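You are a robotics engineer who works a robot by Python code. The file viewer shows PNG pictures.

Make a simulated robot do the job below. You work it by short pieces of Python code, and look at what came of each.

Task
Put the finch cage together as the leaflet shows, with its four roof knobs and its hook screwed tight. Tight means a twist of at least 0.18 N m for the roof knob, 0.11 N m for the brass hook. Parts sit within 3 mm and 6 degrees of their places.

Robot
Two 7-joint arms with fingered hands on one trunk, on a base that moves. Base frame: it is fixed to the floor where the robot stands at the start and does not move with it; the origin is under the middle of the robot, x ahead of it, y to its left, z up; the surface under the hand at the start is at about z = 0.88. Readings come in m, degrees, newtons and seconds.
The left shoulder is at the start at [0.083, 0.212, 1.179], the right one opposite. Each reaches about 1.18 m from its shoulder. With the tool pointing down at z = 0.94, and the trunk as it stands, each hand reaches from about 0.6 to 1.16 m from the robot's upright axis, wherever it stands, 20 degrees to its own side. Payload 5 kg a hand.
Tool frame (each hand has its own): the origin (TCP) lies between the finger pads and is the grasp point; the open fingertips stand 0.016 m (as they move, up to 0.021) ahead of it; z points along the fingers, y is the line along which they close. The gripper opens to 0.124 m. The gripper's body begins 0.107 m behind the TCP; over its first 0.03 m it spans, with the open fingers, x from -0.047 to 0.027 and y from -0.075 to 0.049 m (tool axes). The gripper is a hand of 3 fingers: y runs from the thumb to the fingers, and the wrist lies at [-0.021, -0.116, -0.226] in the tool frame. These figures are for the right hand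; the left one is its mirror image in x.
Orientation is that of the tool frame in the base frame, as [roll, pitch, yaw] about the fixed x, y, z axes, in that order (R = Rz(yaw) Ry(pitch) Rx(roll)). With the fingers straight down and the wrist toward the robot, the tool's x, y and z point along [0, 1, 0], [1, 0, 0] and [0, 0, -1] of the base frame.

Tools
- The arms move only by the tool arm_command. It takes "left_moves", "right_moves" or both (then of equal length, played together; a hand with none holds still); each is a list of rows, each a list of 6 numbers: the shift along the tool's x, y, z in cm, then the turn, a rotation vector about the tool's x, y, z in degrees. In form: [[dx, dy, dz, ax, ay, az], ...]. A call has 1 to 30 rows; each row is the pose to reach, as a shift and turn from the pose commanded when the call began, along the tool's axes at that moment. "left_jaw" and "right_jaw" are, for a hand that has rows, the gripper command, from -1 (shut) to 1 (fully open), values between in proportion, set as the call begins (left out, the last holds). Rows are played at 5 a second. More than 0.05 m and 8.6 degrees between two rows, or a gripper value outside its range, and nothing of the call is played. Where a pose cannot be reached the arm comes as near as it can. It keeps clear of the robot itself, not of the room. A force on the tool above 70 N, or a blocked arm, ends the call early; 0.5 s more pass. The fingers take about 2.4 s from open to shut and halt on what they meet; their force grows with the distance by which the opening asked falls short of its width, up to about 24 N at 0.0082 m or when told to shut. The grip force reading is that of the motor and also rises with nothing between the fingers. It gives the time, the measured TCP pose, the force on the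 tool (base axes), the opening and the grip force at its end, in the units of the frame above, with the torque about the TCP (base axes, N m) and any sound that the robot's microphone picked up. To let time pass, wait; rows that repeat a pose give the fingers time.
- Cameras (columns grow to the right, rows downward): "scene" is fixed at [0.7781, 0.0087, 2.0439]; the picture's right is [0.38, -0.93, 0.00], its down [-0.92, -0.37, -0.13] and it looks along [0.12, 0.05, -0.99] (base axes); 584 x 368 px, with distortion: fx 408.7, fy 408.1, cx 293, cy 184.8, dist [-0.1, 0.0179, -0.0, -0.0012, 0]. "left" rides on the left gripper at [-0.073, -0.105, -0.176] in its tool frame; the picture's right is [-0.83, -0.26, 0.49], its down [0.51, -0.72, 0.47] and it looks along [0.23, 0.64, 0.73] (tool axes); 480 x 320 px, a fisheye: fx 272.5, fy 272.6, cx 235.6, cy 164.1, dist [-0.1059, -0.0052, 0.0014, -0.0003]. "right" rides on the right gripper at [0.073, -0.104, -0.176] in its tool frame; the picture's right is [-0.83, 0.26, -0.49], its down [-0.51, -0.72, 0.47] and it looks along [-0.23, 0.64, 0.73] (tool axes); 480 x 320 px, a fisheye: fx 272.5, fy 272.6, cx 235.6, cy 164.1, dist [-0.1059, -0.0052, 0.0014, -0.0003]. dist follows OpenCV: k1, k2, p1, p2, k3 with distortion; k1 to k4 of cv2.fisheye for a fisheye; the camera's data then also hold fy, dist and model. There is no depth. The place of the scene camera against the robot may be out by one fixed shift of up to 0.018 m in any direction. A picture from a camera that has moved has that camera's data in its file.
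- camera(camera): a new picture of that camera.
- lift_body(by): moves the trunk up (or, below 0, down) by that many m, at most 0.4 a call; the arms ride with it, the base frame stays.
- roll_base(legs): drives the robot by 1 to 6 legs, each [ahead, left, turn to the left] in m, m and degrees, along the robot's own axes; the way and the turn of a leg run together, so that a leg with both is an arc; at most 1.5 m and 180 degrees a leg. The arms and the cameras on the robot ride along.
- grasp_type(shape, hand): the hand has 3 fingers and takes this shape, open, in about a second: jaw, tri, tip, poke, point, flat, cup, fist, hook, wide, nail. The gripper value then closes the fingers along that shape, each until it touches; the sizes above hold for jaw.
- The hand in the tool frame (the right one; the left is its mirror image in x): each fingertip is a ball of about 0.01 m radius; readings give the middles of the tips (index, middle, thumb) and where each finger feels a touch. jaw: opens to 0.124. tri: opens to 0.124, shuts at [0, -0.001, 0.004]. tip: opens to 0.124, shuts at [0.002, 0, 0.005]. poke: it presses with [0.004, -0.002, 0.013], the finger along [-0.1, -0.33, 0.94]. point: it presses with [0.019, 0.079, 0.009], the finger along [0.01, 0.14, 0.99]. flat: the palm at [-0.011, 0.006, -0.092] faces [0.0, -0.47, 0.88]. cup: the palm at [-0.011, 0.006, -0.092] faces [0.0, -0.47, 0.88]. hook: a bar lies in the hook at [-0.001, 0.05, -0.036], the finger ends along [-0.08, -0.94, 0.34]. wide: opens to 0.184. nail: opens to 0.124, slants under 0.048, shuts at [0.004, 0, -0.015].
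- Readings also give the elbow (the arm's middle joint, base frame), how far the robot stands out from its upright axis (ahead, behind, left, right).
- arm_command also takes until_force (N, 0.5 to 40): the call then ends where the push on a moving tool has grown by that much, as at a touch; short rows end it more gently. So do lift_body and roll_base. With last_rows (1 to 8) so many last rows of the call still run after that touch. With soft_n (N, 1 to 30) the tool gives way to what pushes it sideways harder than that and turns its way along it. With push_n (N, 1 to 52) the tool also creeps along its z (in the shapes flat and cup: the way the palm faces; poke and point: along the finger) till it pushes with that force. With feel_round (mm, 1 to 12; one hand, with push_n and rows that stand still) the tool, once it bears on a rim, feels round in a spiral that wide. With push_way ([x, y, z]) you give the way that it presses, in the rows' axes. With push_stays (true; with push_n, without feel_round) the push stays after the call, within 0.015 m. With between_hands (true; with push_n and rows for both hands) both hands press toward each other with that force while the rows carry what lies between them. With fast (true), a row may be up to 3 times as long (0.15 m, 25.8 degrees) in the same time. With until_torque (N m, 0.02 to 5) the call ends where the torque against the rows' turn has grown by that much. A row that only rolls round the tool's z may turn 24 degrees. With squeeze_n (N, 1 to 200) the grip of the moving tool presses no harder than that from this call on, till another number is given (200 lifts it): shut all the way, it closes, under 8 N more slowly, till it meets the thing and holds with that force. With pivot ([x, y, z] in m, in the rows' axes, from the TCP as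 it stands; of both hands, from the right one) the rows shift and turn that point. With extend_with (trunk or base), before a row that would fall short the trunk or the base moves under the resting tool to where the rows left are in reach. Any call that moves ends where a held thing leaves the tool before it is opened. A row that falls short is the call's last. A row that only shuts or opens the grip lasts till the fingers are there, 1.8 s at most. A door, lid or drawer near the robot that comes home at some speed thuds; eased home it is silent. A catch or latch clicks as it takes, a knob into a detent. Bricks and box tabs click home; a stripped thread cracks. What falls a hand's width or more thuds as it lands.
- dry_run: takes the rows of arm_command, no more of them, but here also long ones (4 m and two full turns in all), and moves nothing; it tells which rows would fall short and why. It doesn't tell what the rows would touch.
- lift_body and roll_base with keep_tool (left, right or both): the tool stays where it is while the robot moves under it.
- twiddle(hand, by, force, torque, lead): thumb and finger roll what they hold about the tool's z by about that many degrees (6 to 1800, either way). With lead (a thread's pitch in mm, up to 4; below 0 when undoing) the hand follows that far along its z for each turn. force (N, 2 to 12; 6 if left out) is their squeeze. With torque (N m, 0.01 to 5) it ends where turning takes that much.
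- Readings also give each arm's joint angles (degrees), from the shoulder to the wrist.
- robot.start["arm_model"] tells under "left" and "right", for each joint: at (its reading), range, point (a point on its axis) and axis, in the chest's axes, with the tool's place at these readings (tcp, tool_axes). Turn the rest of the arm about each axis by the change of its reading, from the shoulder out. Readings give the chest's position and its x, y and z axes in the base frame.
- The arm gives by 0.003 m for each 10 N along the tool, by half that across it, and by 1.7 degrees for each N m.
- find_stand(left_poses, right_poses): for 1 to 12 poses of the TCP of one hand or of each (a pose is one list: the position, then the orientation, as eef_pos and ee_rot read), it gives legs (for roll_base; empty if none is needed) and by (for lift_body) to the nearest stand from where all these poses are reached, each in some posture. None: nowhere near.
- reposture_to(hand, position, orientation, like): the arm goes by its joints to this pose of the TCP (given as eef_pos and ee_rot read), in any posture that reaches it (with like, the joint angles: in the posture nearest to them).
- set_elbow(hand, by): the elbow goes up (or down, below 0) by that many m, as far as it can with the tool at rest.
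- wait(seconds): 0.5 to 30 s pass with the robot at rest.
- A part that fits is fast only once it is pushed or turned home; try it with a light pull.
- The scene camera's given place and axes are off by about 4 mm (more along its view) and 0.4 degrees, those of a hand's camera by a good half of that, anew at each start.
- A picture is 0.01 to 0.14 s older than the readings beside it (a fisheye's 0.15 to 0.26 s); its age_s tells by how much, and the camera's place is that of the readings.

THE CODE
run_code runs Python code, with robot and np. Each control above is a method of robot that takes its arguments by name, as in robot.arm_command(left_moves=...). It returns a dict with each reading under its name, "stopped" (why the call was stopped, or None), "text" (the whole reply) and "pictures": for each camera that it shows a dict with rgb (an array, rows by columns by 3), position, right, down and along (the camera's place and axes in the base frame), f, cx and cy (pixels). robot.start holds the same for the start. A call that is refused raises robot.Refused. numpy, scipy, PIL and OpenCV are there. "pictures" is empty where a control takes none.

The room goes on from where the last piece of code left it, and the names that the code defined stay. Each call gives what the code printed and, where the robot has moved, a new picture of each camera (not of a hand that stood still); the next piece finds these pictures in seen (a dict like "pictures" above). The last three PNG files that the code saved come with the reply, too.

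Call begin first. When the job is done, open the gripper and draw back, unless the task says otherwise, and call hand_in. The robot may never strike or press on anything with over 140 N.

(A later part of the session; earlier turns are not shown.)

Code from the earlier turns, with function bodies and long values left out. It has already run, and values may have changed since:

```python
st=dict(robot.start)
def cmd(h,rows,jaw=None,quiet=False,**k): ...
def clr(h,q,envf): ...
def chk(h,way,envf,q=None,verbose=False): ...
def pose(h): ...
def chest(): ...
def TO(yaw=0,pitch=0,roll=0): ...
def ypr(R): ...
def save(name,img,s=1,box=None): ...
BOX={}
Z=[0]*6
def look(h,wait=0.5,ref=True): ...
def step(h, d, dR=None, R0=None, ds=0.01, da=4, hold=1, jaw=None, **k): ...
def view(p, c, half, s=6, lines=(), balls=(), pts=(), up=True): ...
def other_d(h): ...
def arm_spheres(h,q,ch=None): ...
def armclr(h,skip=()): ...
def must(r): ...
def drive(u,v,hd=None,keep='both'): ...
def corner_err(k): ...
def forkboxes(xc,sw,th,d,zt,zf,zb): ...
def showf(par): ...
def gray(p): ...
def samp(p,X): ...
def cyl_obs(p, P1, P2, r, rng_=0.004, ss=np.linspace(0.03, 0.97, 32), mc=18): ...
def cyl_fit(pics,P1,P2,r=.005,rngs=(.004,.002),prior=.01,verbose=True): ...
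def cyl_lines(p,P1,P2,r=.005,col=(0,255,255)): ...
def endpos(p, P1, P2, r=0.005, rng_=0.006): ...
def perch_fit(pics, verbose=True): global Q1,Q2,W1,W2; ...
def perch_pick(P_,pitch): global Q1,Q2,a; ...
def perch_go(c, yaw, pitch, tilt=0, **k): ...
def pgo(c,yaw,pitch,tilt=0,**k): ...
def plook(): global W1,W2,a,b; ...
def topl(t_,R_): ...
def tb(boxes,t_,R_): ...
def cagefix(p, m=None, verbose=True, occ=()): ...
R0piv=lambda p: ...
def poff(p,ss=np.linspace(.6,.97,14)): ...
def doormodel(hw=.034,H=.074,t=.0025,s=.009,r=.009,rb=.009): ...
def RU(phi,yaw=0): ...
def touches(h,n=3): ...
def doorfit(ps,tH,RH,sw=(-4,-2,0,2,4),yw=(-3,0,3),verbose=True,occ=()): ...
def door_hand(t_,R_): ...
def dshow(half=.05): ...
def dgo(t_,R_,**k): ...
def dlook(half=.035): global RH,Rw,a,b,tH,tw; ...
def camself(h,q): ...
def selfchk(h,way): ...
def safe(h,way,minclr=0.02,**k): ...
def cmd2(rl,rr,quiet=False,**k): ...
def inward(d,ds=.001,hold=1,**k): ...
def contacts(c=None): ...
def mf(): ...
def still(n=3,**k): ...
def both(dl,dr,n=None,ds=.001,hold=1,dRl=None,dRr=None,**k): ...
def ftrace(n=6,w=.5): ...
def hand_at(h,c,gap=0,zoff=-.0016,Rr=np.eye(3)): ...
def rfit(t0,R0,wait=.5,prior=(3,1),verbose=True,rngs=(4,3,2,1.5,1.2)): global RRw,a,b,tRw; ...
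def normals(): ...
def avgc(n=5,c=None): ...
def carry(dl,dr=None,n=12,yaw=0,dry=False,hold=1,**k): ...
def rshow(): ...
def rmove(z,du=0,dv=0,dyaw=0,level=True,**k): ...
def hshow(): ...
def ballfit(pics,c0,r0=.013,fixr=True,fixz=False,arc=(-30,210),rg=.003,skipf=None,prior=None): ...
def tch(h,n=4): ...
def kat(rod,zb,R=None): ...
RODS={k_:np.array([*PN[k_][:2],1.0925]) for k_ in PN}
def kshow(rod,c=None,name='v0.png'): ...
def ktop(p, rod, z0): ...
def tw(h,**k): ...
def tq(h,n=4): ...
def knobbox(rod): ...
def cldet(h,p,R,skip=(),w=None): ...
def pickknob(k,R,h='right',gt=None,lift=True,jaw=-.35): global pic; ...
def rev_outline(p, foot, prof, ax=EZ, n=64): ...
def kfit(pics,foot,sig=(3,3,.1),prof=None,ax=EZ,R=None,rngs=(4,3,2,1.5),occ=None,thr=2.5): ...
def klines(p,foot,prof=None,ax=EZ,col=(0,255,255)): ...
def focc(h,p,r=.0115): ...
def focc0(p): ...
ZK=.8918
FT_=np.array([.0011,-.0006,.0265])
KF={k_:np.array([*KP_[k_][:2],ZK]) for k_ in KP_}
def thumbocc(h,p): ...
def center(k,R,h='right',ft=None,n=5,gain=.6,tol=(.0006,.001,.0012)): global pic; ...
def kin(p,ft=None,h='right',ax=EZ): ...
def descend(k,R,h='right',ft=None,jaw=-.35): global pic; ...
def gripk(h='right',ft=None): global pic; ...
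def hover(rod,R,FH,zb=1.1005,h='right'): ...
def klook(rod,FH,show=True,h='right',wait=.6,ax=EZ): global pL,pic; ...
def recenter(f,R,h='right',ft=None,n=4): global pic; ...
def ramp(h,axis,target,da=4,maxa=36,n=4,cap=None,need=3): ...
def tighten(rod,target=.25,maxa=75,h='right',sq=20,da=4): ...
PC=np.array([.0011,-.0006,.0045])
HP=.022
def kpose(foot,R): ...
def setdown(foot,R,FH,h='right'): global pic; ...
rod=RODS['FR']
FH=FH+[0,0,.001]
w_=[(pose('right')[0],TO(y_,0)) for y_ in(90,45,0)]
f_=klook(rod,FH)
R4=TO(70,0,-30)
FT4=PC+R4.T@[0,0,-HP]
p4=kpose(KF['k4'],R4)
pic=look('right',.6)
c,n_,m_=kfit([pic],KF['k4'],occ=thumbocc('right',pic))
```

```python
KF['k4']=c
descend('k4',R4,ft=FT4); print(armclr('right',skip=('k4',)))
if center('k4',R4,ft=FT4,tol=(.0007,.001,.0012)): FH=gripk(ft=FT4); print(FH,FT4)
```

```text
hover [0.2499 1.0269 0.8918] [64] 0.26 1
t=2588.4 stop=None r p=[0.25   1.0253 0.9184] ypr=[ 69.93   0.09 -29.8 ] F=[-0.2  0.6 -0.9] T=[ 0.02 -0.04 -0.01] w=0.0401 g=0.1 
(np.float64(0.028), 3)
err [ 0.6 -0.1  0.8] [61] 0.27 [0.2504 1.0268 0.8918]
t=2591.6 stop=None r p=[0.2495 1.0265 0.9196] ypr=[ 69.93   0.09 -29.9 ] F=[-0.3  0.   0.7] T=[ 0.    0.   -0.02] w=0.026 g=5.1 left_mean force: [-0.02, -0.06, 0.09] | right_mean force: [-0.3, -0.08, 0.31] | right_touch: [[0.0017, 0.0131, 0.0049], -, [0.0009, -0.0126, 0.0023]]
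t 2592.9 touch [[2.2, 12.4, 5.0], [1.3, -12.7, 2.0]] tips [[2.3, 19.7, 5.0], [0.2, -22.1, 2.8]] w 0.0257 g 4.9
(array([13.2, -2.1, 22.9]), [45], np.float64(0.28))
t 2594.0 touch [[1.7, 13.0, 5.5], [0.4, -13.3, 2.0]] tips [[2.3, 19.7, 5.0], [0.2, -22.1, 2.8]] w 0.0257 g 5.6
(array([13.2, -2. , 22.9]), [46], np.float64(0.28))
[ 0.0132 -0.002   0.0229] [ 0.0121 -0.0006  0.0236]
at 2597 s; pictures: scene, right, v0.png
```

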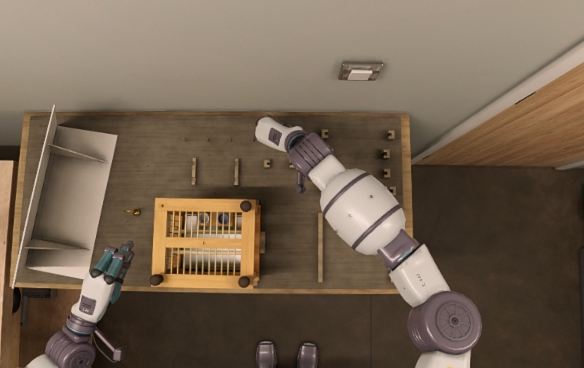

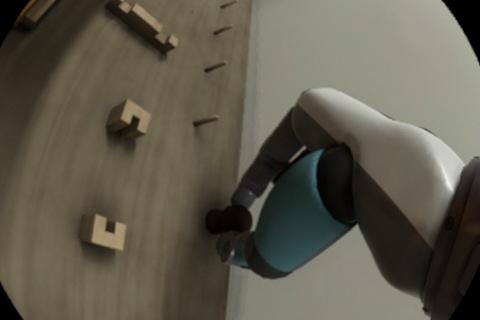

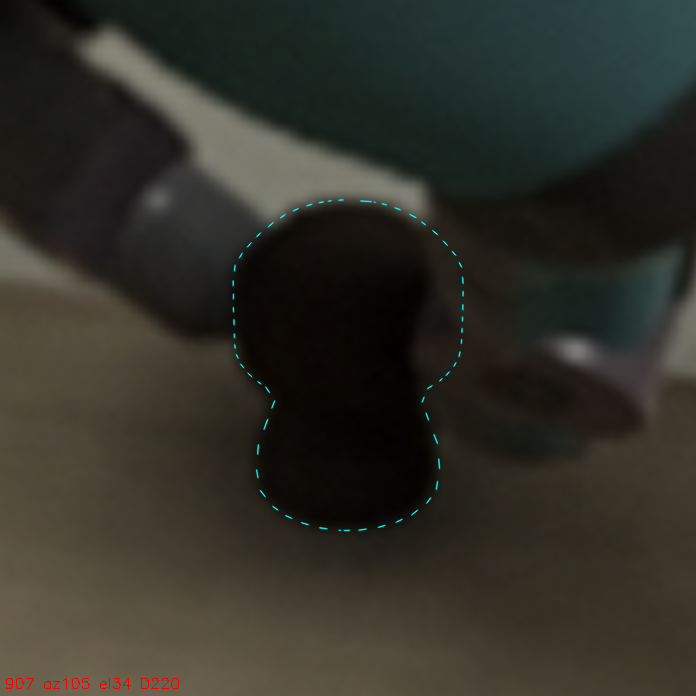

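```python
BOX.pop('k4',None)
must(step('right',[0,-.01,.055],ds=.012,quiet=True))
tgt=np.array([.305,.77,ZK])
must(safe('right',[(tgt-R4@FH+[0,0,.06],R4),(tgt-R4@FH+[0,0,.02],R4)],minclr=.015))
pic=look('right',.5); o=kin(pic,FH); print(o); FH=o[0]/1000
c=setdown(tgt,R4,FH); KF['k4']=c
must(step('right',[0,-.008,.045],ds=.012,quiet=True))
RK=TO(60,0)
must(safe('right',[(c-RK@FT_+[0,0,.045],RK)],minclr=.015,jaw=-.35))
descend('k4',RK)
if center('k4',RK): FH=gripk(); print(FH)
```

```text
t=2601.2 stop=None r p=[0.3038 0.7714 0.9381] ypr=[ 70.43  -0.09 -30.  ] F=[-0.4  0.4 -0.6] T=[-0.03  0.01 -0.03] w=0.0257 g=5.0 right_touch: [[0.0024, 0.0131, 0.0044], -, [0.0009, -0.0134, 0.0021]]
   clr plan (np.float64(0.024), 5) now (np.float64(0.031), 0) q [75.1, 40.1, -89.1, 108.9, 36.1, -45.4, 2.7]
(array([13.2, -1.9, 22.9]), [45], np.float64(0.27))
t=2604.4 stop=TOUCH row 7  r p=[0.3026 0.7701 0.919 ] ypr=[ 70.43  -0.09 -30.  ] F=[0.  0.1 0.9] T=[-0.01 -0.02  0.01] w=0.0257 g=5.0 right_touch: [[0.0024, 0.0135, 0.0045], -, [0.0003, -0.0126, 0.0035]]
True [0.3044 0.7694 0.8926] [ 0.22 -0.17 -0.17]
[0.3036 0.7704 0.8918] [61] 0.2
t=2610.1 stop=None r p=[0.3058 0.7728 0.9645] ypr=[59.68 -0.1  -0.3 ] F=[ 0.8  0.3 -0.5] T=[0.   0.01 0.02] w=0.0398 g=0.1 
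   clr plan (np.float64(0.042), 5) now (np.float64(0.055), 0) q [78.8, 39.1, -84.9, 98.3, 75.1, -47.9, -3.0]
hover [0.3035 0.7709 0.8918] [51] 0.13 2
t=2613.8 stop=None r p=[0.3024 0.7713 0.9207] ypr=[60.18 -0.1  -0.3 ] F=[-0.4 -1.  -0.7] T=[-0.   -0.01 -0.02] w=0.0398 g=0.1 
err [-0.4 -1.2  1.8] [55] 0.23 [0.3031 0.7709 0.8918]
err [ 0.3 -0.7 -0.1] [54] 0.23 [0.3027 0.7705 0.8918]
t=2619.1 stop=None r p=[0.3036 0.7724 0.9203] ypr=[60.18 -0.1  -0.3 ] F=[ 0.5 -0.6  0.8] T=[ 0.02  0.03 -0.03] w=0.0187 g=5.4 left_mean force: [-0.16, 0.06, -0.04] | right_mean force: [0.04, -0.04, 0.3] | right_touch: [[0.0018, 0.0137, 0.0057], -, [0.0004, -0.0136, 0.0041]]
t 2620.4 touch [[2.0, 13.0, 4.6], [0.4, -13.4, 4.3]] tips [[1.6, 20.7, 5.3], [-0.2, -20.7, 3.4]] w 0.0193 g 5.5
(array([ 1.8, -2. , 26.5]), [33], np.float64(0.22))
t 2621.5 touch [[2.1, 12.3, 4.6], [0.3, -12.8, 4.4]] tips [[1.6, 20.7, 5.3], [-0.2, -20.7, 3.4]] w 0.0193 g 5.3
(array([ 1.8, -2. , 26.5]), [34], np.float64(0.14))
[ 0.0018 -0.002   0.0265]
at 2625 s; pictures: scene, right, v0.png
```

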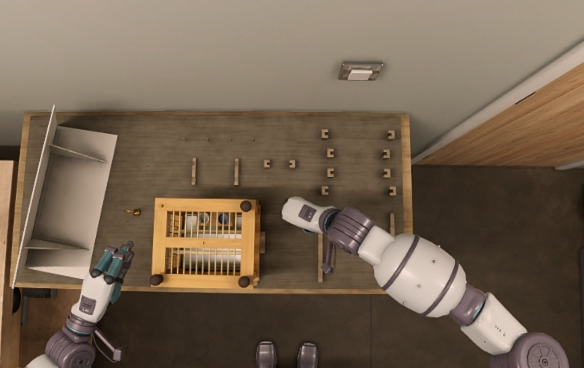

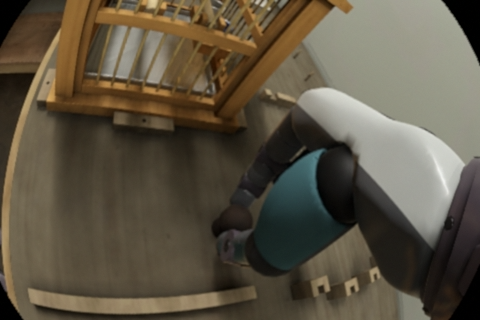

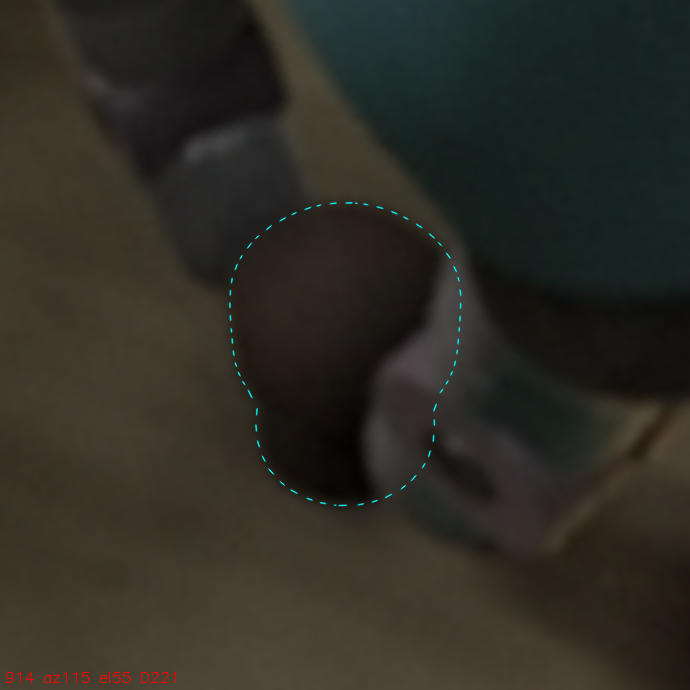

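```python
rod=RODS['BL']; FH=np.array([.0014,-.0013,.0278])
must(step('right',[0,0,.05],ds=.015,quiet=True))
must(safe('right',[([.30,.76,1.185],RK),([.10,.77,1.185],RK),(np.array([*rod[:2],1.14])-RK@FH,RK)],minclr=.015))
hover(rod,RK,FH); tch('right',2); f_=klook(rod,FH)
```

```text
t=2630.4 stop=None r p=[-0.0209  0.7933  1.1698] ypr=[60.18 -0.1   0.4 ] F=[-0.8 -0.4 -0.2] T=[-0.01  0.    0.  ] w=0.0181 g=5.3 right_touch: [[0.0019, 0.0118, 0.0054], -, [0.0011, -0.0135, 0.004]]
   clr plan (np.float64(0.048), 5) now (np.float64(0.063), 0) q [95.2, 4.1, -82.3, 78.1, 77.4, -60.3, 13.1]
t 2632.4 touch [[1.7, 13.3, 4.6], [0.2, -12.7, 3.8]] tips [[2.2, 20.5, 4.7], [0.3, -21.8, 3.7]] w 0.0205 g 5.4
foot-rod [-0.8  0.   7.3] [35, 54] 0.2 own cam [-0.9 -0.   7.5] in hand [ 1.  -1.8 28. ] lm 0 1 F [ 0.02 -0.04 -0.24]
at 2633 s; pictures: scene, right, v0.png
```

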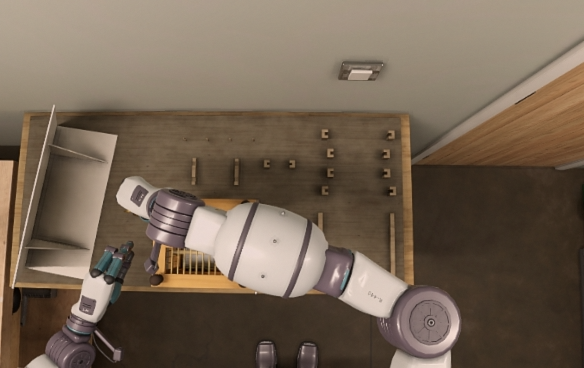

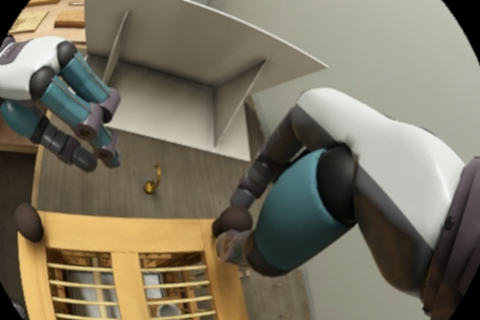

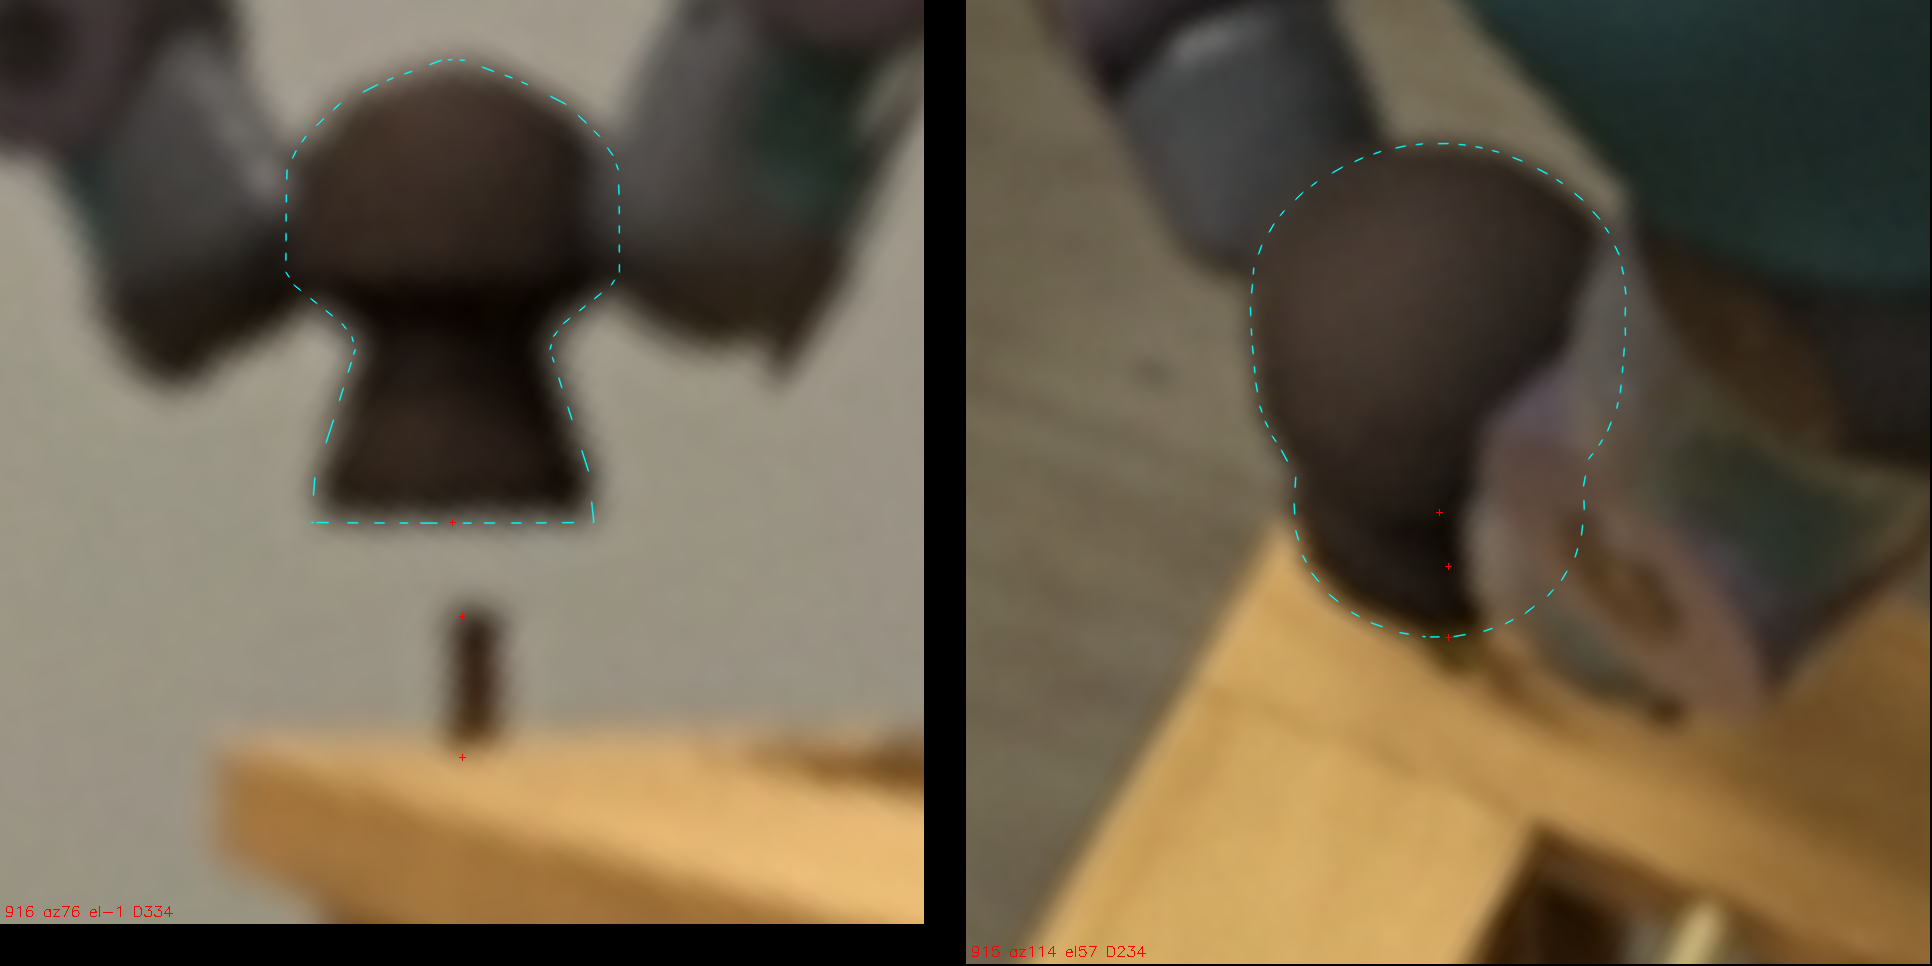

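```python
step('right',[.0016,-.0001,-.0045],ds=.0015,quiet=True); f_=klook(rod,FH)
```

```text
foot-rod [0.6 0.5 2.9] [36, 54] 0.13 own cam [0.9 0.3 2.9] in hand [ 1.2 -1.5 27.8] lm 0 1 F [ 0.12 -0.23 -0.32]
at 2635 s; pictures: scene, right, v0.png
```

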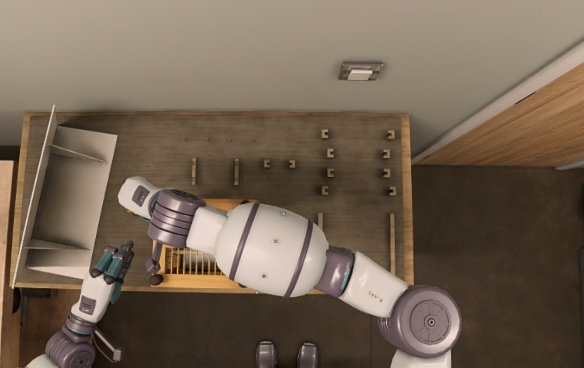

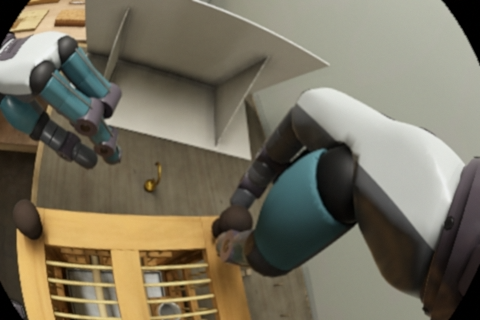

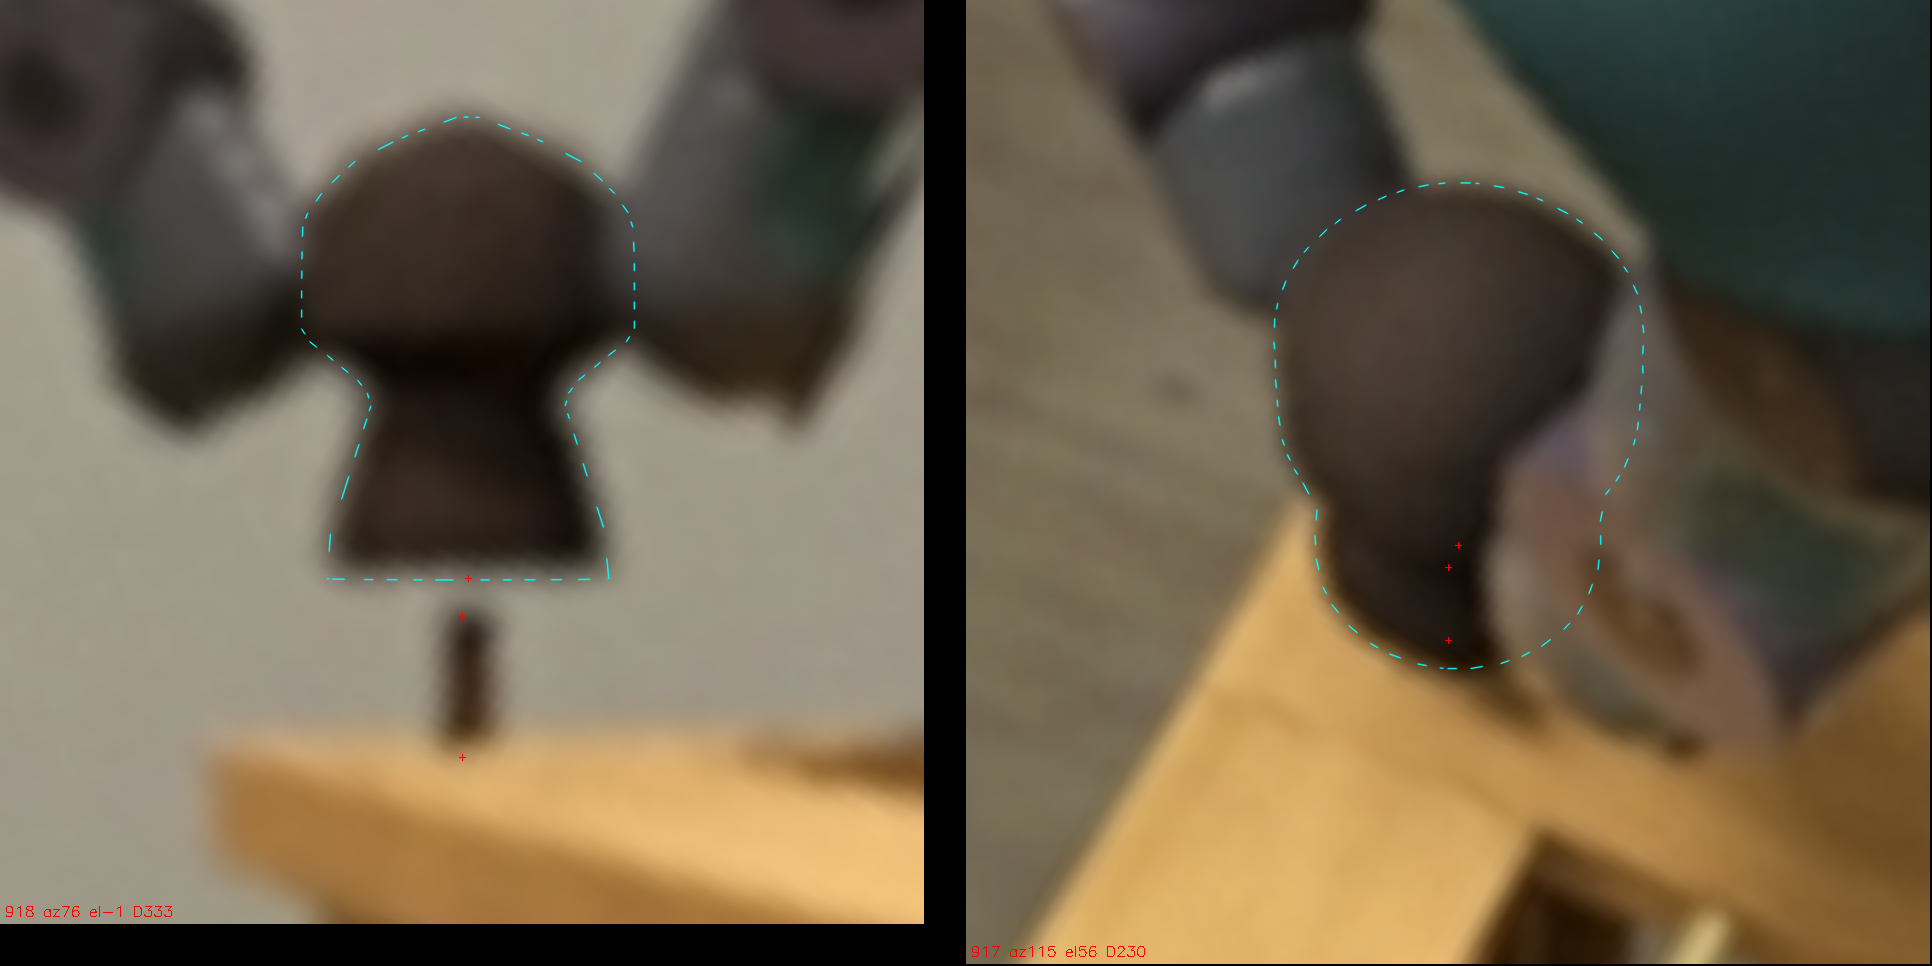

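```python
r=step('right',[0,0,-.0135],ds=.0008,until_force=2.0); f_=klook(rod,FH)
if f_[2]-rod[2]<-.0065:
    r=tw('right',by=360,force=5,torque=.08,lead=1.0); f_=klook(rod,FH,show=False)
    r=tw('right',by=800,force=6,torque=.08,lead=1.0); f_=klook(rod,FH)
```

```text
t=2637.9 stop=TOUCH row 14  r p=[-0.0205  0.7886  1.114 ] ypr=[59.68  0.3  -0.2 ] F=[ 1.   0.  -0.4] T=[0.01 0.04 0.03] w=0.0198 g=4.9 right_touch: [[0.0023, 0.0118, 0.0048], -, [0.0004, -0.013, 0.0029]]
foot-rod [ 1.4  0.6 -7. ] [36, 50] 0.26 own cam [ 1.4  0.2 -6.2] in hand [ 0.7 -1.5 28.7] lm 0 1 F [0.55 0.48 0.03]
t 2659.0 None ['right_wrist_force: [0.7, -0.6, 0.4]', 'right_ft_torque: [-0.02, 0.0, -0.02]', 'right_gripper_width: 0.0215', 'right_grip_force: 0.1', 'right_touch: [-, -, [-0.0047, -0.0117, 0.003]]'] ['fingers rolled: 364.0', 'strokes: 10'] [59.68  0.3  -0.2 ] [-0.0204  0.7881  1.1136]
foot-rod [ 0.4  0.7 -8.6] [37, 55] 0.13 own cam [ 1.3 -0.6 -6.7] in hand [ 0.3 -1.  29.6] lm 0 1 F [ 0.3  -0.03 -0.23]
t 2698.6 the arm has no room for the strokes ['right_wrist_force: [0.4, 1.5, 1.0]', 'right_ft_torque: [0.02, -0.02, 0.03]', 'right_gripper_width: 0.0193', 'right_grip_force: 9.0', 'right_touch: [[0.0004, 0.0089, 0.0045], -, [-0.001, -0.0175, 0.0036]]'] ['fingers rolled: 293.0', 'strokes: 6', 'stopped: the arm has no room for the strokes'] [-76.12  -0.2    0.5 ] [-0.0175  0.7891  1.1126]
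foot-rod [ 1.2  0.2 -8.9] [13, 46] 0.19 own cam [-1.2 -0.6 -8.4] in hand [-0.5 -3.1 28.3] lm 2 1 F [-1.05  1.16  0.12]
at 2699 s; pictures: scene, right, v0.png
```

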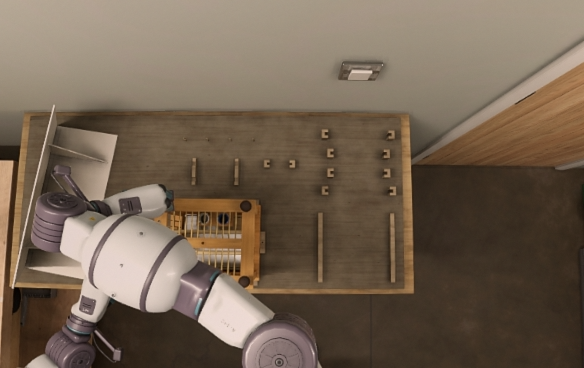

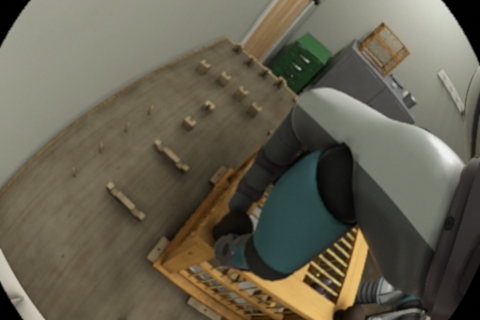

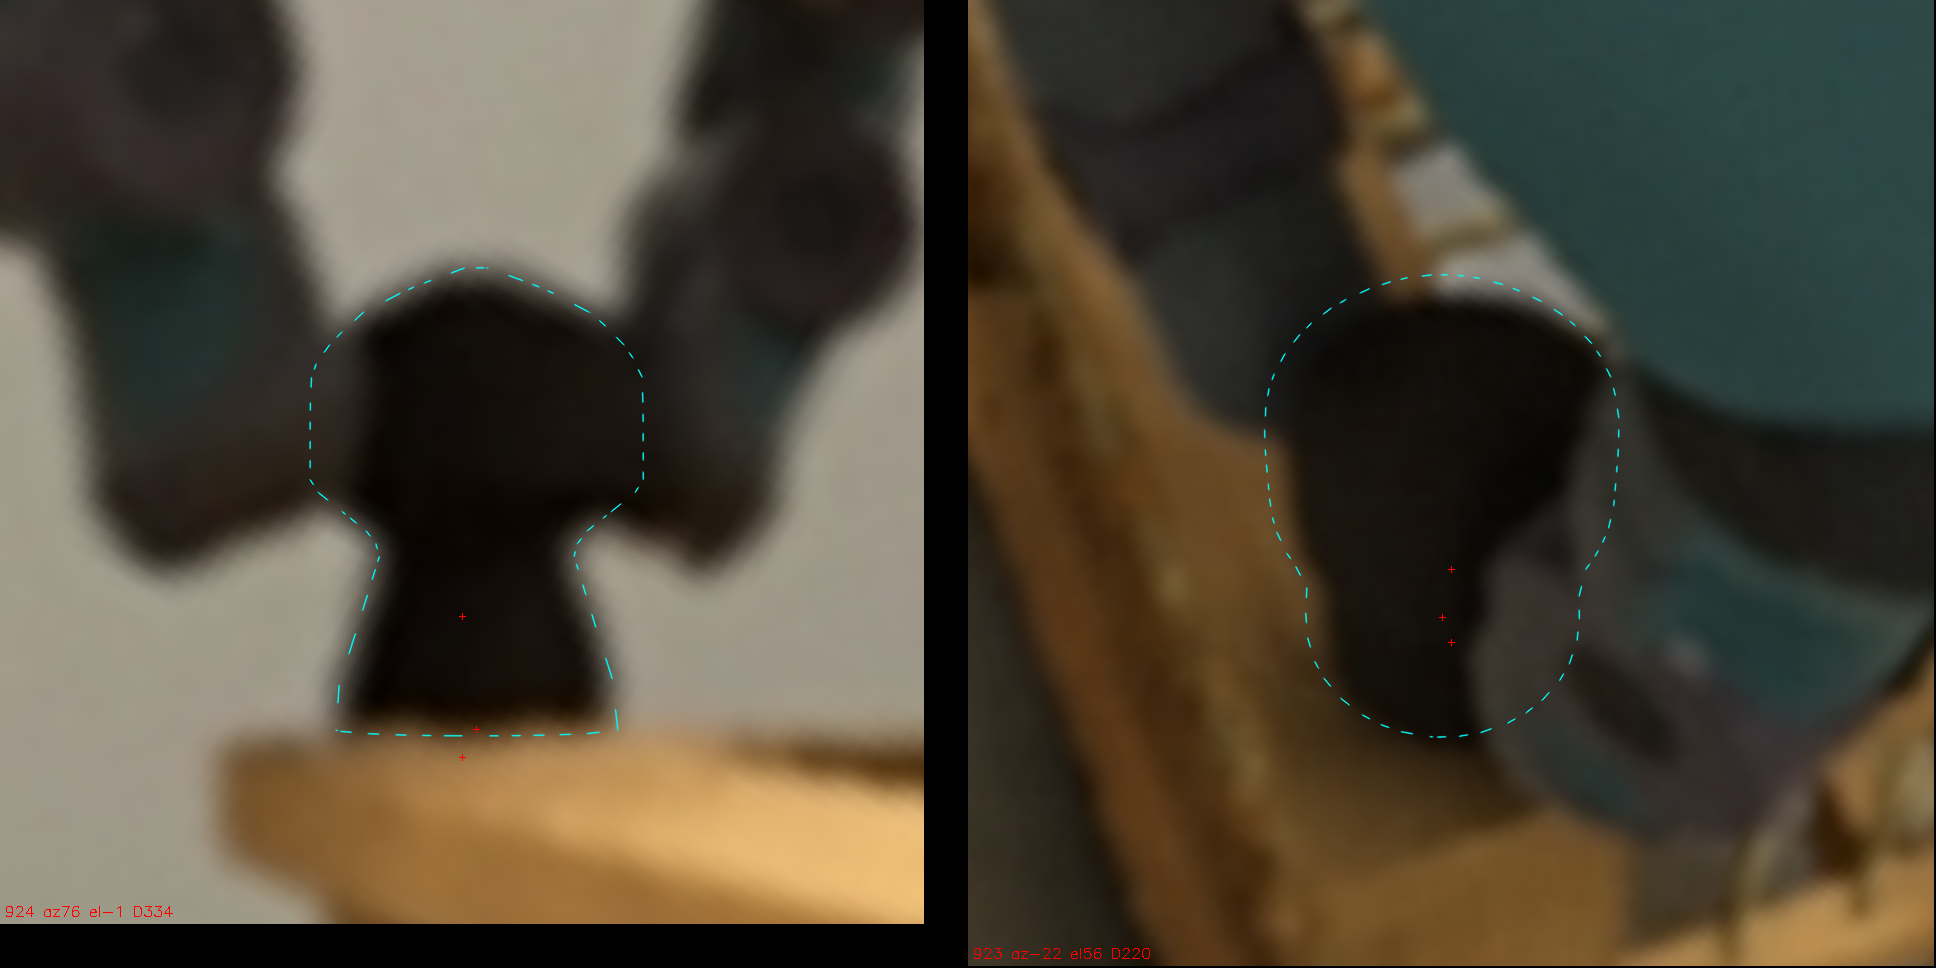

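```python
print(r['text'][-900:])
print(st['right_joint angles'],armclr('right',skip=('rodBL',)),clr('right',st['right_joint angles'],other_d('right')),camself('right',st['right_joint angles']),pose('left')[0],chest()[0])
X_,r_=arm_spheres('right',st['right_joint angles']); print(((other_d('right')(X_)-r_)*1000).round())
w_=[(pose('right')[0],TO(y_,0)) for y_ in(-40,0,60)]
print(chk('right',w_,other_d('right')), selfchk('right',w_)[0].min())
```

```text
123.8, -77.2, -36.1, 150.2]
left_elbow: [-0.0142, 0.4446, 1.3565]
right_eef_pos: [0.7293, 0.3019, 1.1126]
right_ee_rot: [-179.8, -0.5, 35.1]
right_wrist_force: [0.4, 1.5, 1.0]
right_ft_torque: [0.02, -0.02, 0.03]
right_gripper_width: 0.0193
right_grip_force: 9.0
right_shape: tip
right_fingertips: [[0.0026, 0.0155, 0.0047], [-0.0121, -0.0039, -0.0702], [-0.0003, -0.0255, 0.003]]
right_touch: [[0.0004, 0.0089, 0.0045], -, [-0.001, -0.0175, 0.0036]]
right_joint angles: [96.4, -23.8, -92.1, 44.9, 65.4, -116.1, 138.0]
right_elbow: [0.5931, -0.0566, 1.3559]
trunk travel left (down, up): [-0.556, 0.007]
robot x, y, heading: [0.1897, -0.2139, 19.3]
stands out: [0.733, 0.26, 0.771, 0.298]
chest position: [0.1801, -0.218, 1.3756]
chest axes: [[0.9329, 0.3282, -0.1482], [-0.3319, 0.9433, -0.0001], [0.1397, 0.0493, 0.989]]
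fingers rolled: 293.0
strokes: 6
stopped: the arm has no room for the strokes
[96.4, -23.8, -92.1, 44.9, 65.4, -116.1, 138.0] (np.float64(0.039), 3) (np.float64(0.012), 0) 0.097 [-0.1008  0.6798  1.0751] [0.2683 0.089  1.3756]
[ 12.  80.  14.  39.  46.  70.  94. 107.  82. 106. 124. 170. 130. 127. 118. 125. 148. 172. 180. 177. 190. 242. 244. 234. 248. 283.]
((np.float64(0.007), 0), np.float64(2.3), array([ 99.,   5., -94.,  79.,  81., -50.,  16.])) 0.084
at 2699 s; pictures: none, as the robot has not moved
```

```python
cmd('right',[Z]*4,jaw=-.25)
must(step('right',[0,0,.04],ds=.012,quiet=True))
pk_=np.array([*rod[:2],1.152])
for y_ in(-20,60): must(safe('right',[(pk_,TO(y_,0))],minclr=.012))
pic=look('right',.6); pL=look('left',0); f_,n_,m_=kfit([pic,pL],rod+[0,0,-.009],sig=(3,3,3),occ=thumbocc('right',pic)); print((f_-rod)*1000,n_,m_)
KF['x']=f_; ftx=np.array([.0011,-.0006,.027])
must(step('right',f_-RK@ftx-pic['p'],RK@pic['R'].T,pic['R'],ds=.008,until_force=4,quiet=True))
print(center('x',RK,ft=ftx,tol=(.0008,.001,.001))); FH=ftx; f_=klook(rod,FH)
```

```text
t=2701.2 stop=None r p=[-0.0172  0.7889  1.1126] ypr=[-76.12  -0.2    0.5 ] F=[0.3 0.1 0.7] T=[0.03 0.01 0.02] w=0.0457 g=0.0 left_mean force: [-0.05, 0.09, -0.04] | right_mean force: [0.16, 0.31, 0.32]
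t=2703.7 stop=None r p=[-0.0229  0.7875  1.1525] ypr=[-19.62   0.4   -0.  ] F=[-0.1  0.1  0.7] T=[ 0.02 -0.01  0.02] w=0.0457 g=0.0 
   clr plan (np.float64(0.016), 0) now (np.float64(0.052), 0) q [103.3, -8.6, -95.1, 75.5, 59.3, -93.5, 101.9]
t=2706.5 stop=None r p=[-0.0228  0.787   1.1526] ypr=[59.68  0.1  -0.1 ] F=[ 0.3 -0.3 -0.9] T=[-0.05  0.02 -0.03] w=0.0457 g=0.1 
   clr plan (np.float64(0.051), 0) now (np.float64(0.051), 0) q [96.1, 4.7, -86.3, 79.4, 77.8, -57.0, 15.4]
[ 0.2831 -0.3477 -9.3683] [49, 64] 0.28
err [-0.3 -0.  -0.3] [64] 0.27 [-0.0211  0.7882  1.0831]
True
foot-rod [ 0.6  0.8 -9.3] [64, 64] 0.28 own cam [ 0.5  1.  -9.5] in hand [ 0.9 -0.6 26.7] lm 1 0 F [-0.03  0.19 -0.12]
at 2710 s; pictures: scene, right, v0.png
```

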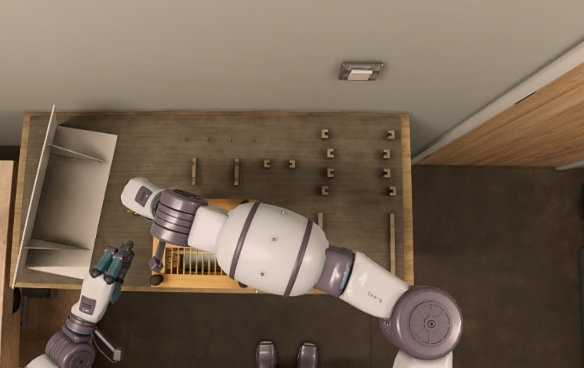

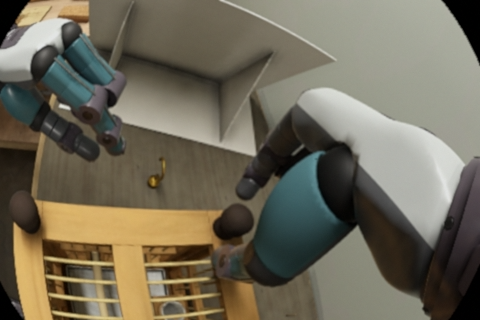

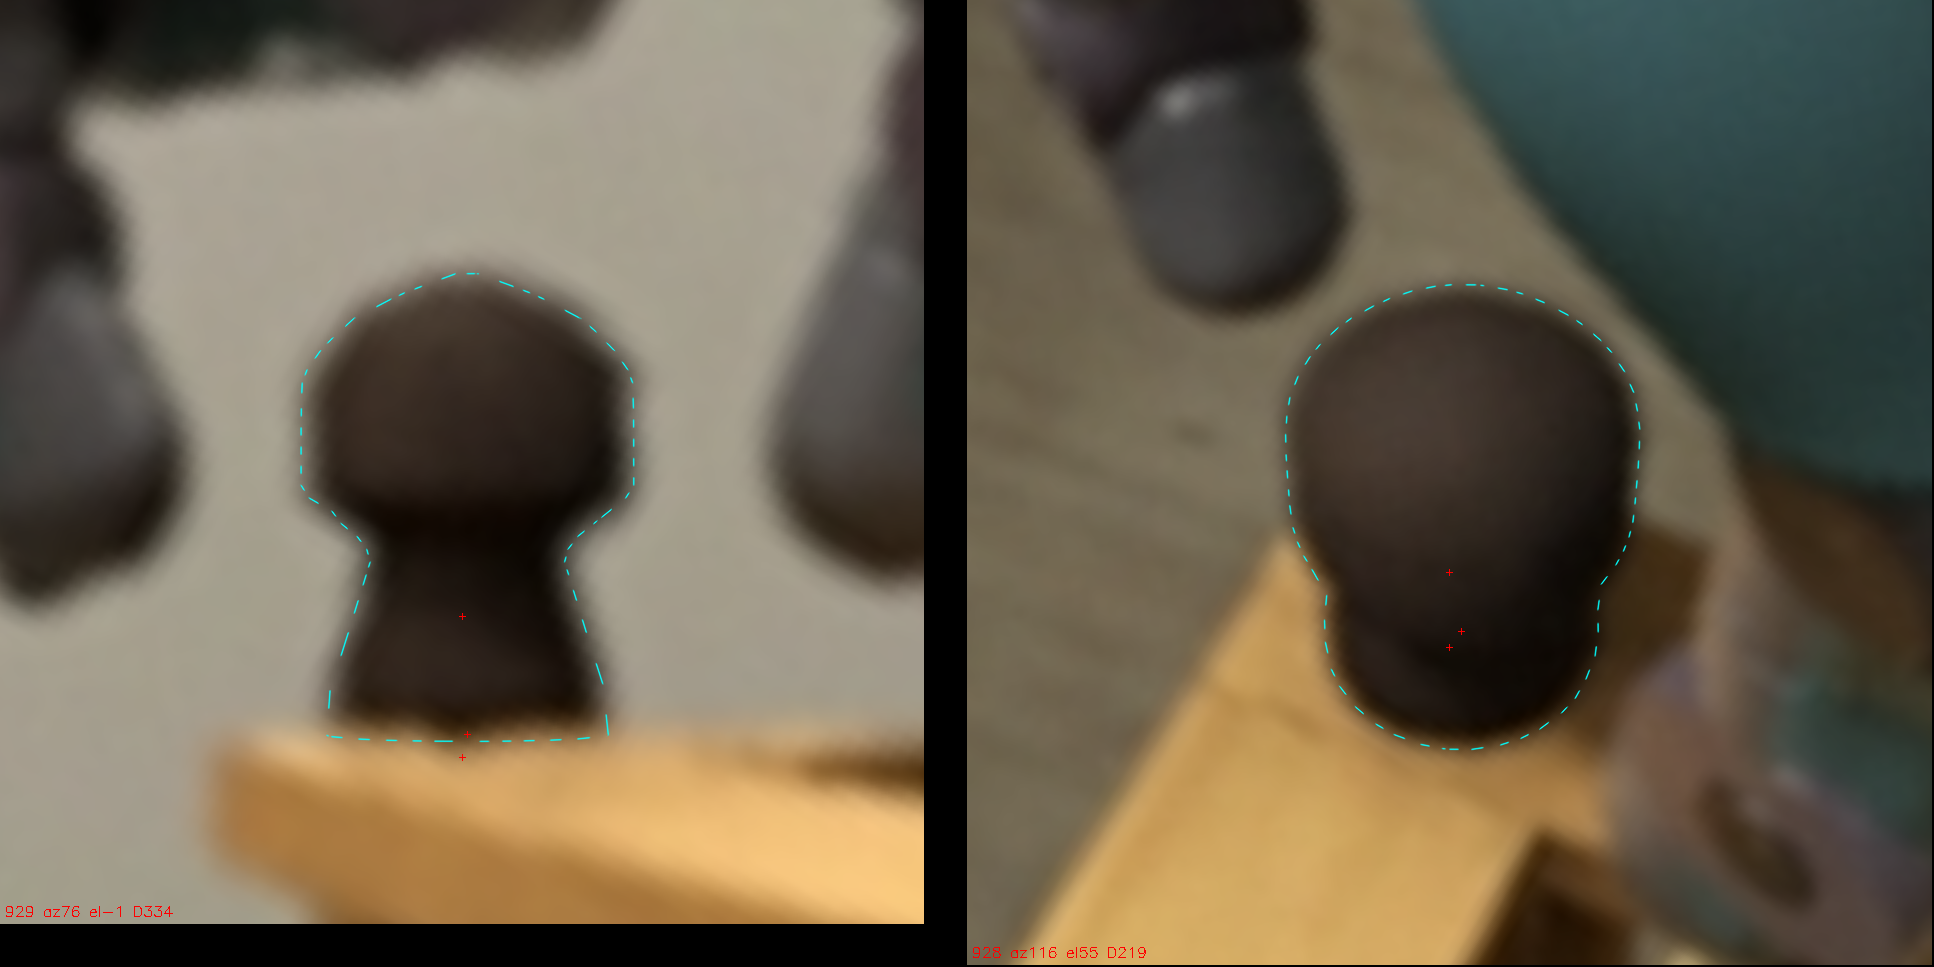

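```python
for i in range(4):
    r=tw('right',by=200,force=6,torque=.08,lead=1.0); f_=klook(rod,FH)
    if r['stopped'] or abs(ypr(pose('right')[1])[0]-60)>10: break
```

```text
t 2726.1 None ['right_wrist_force: [-0.1, -0.1, 0.4]', 'right_ft_torque: [0.04, 0.02, -0.01]', 'right_gripper_width: 0.0229', 'right_grip_force: 0.1'] ['fingers rolled: 199.0', 'strokes: 6'] [60.08  0.1   0.3 ] [-0.02    0.7872  1.1096]
foot-rod [ 0.9  0.2 -9.8] [45, 62] 0.28 own cam [  1.1   0.1 -10. ] in hand [ 0.8 -0.  26.9] lm 1 0 F [-0.14 -0.08 -0.06]
t 2743.4 None ['right_wrist_force: [0.5, 0.5, -0.1]', 'right_ft_torque: [-0.02, 0.0, -0.01]', 'right_gripper_width: 0.0187', 'right_grip_force: 0.0'] ['fingers rolled: 199.0', 'strokes: 7'] [60.08  0.1   0.3 ] [-0.0203  0.789   1.1096]
foot-rod [  0.9   0.8 -10.5] [44, 63] 0.29 own cam [  1.1   0.7 -10.6] in hand [ 0.8 -0.2 27. ] lm 1 0 F [ 0.04 -0.58 -0.04]
t 2761.0 the twist at the wrist rose to the torque asked for ['right_wrist_force: [0.1, 0.6, -0.4]', 'right_ft_torque: [-0.02, -0.01, 0.0]', 'right_gripper_width: 0.0452', 'right_grip_force: 0.1'] ['fingers rolled: 73.0', 'strokes: 2', 'stopped: the twist at the wrist rose to the torque asked for'] [59.48  0.1  -0.2 ] [-0.021   0.7886  1.1078]
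foot-rod [  0.2   1.  -10.1] [60, 50] 0.14 own cam [ -0.    1.4 -10.4] in hand [ 1.3 -0.8 26.7] lm 2 0 F [-0.33  0.12  0.3 ]
at 2762 s; pictures: scene, v0.png
```

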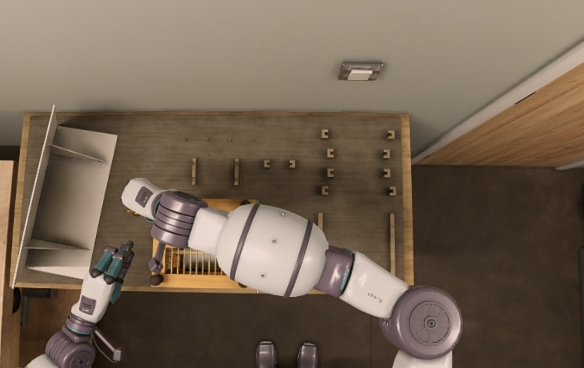

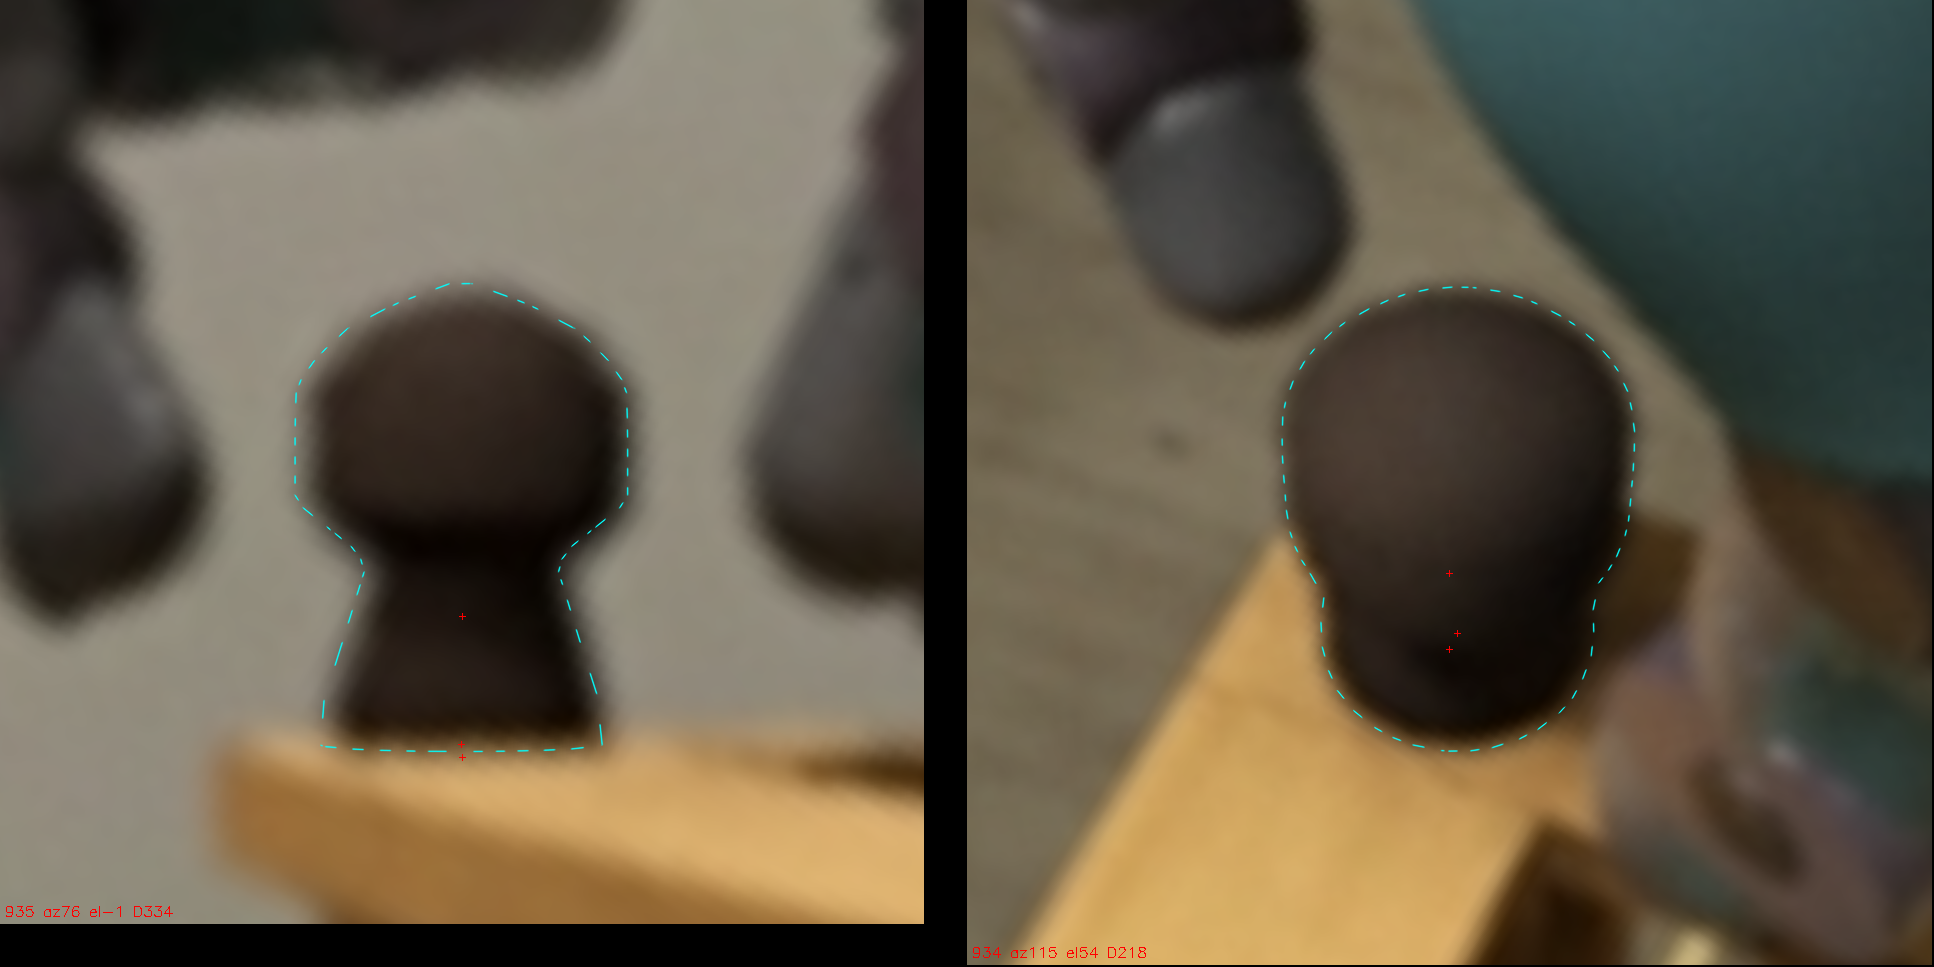

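```python
w_=[(pose('right')[0],TO(y_,0)) for y_ in(90,45,0)]
print(chk('right',w_,other_d('right')), selfchk('right',w_)[0].min())
recenter(f_,TO(90,0))
print(tighten(KF['x'],target=.25,maxa=88)); f_=klook(rod,FH)
```

```text
((np.float64(0.009), 0), np.float64(0.0), array([ 98.,  -3., -94.,  81.,  53., -82.,  86.])) 0.047
err [ 0.7  0.  -0.6] [61] 0.28 [-0.0206  0.7874  1.0815]
4:0.029(F0.8) 8:0.110(F3.2) 12:0.113(F0.7) 16:0.167(F0.5) 20:0.163(F2.5) 24:0.175(F2.5) 28:0.193(F0.6) 32:0.187(F0.1) 36:0.219(F2.5) 40:0.188(F0.5) 44:0.223(F3.0) 48:0.233(F2.2) 52:0.255(F0.1) 56:0.271(F1.0) 60:0.265(F0.4) 
held [0.005 0.03  0.279] [-0.1 -0.2 -0.1] [[0.0017, 0.0118, 0.0051], None, [0.0014, -0.0136, 0.0035]]
eased [0.045 0.004 0.115]
0.279
foot-rod [  0.6  -0.2 -10.4] [63, 57] 0.3 own cam [  0.5  -0.2 -10.3] in hand [ 1.9 -1.6 27.1] lm 0 1 F [-0.1  -0.21 -0.01]
at 2805 s; pictures: scene, right, v0.png
```

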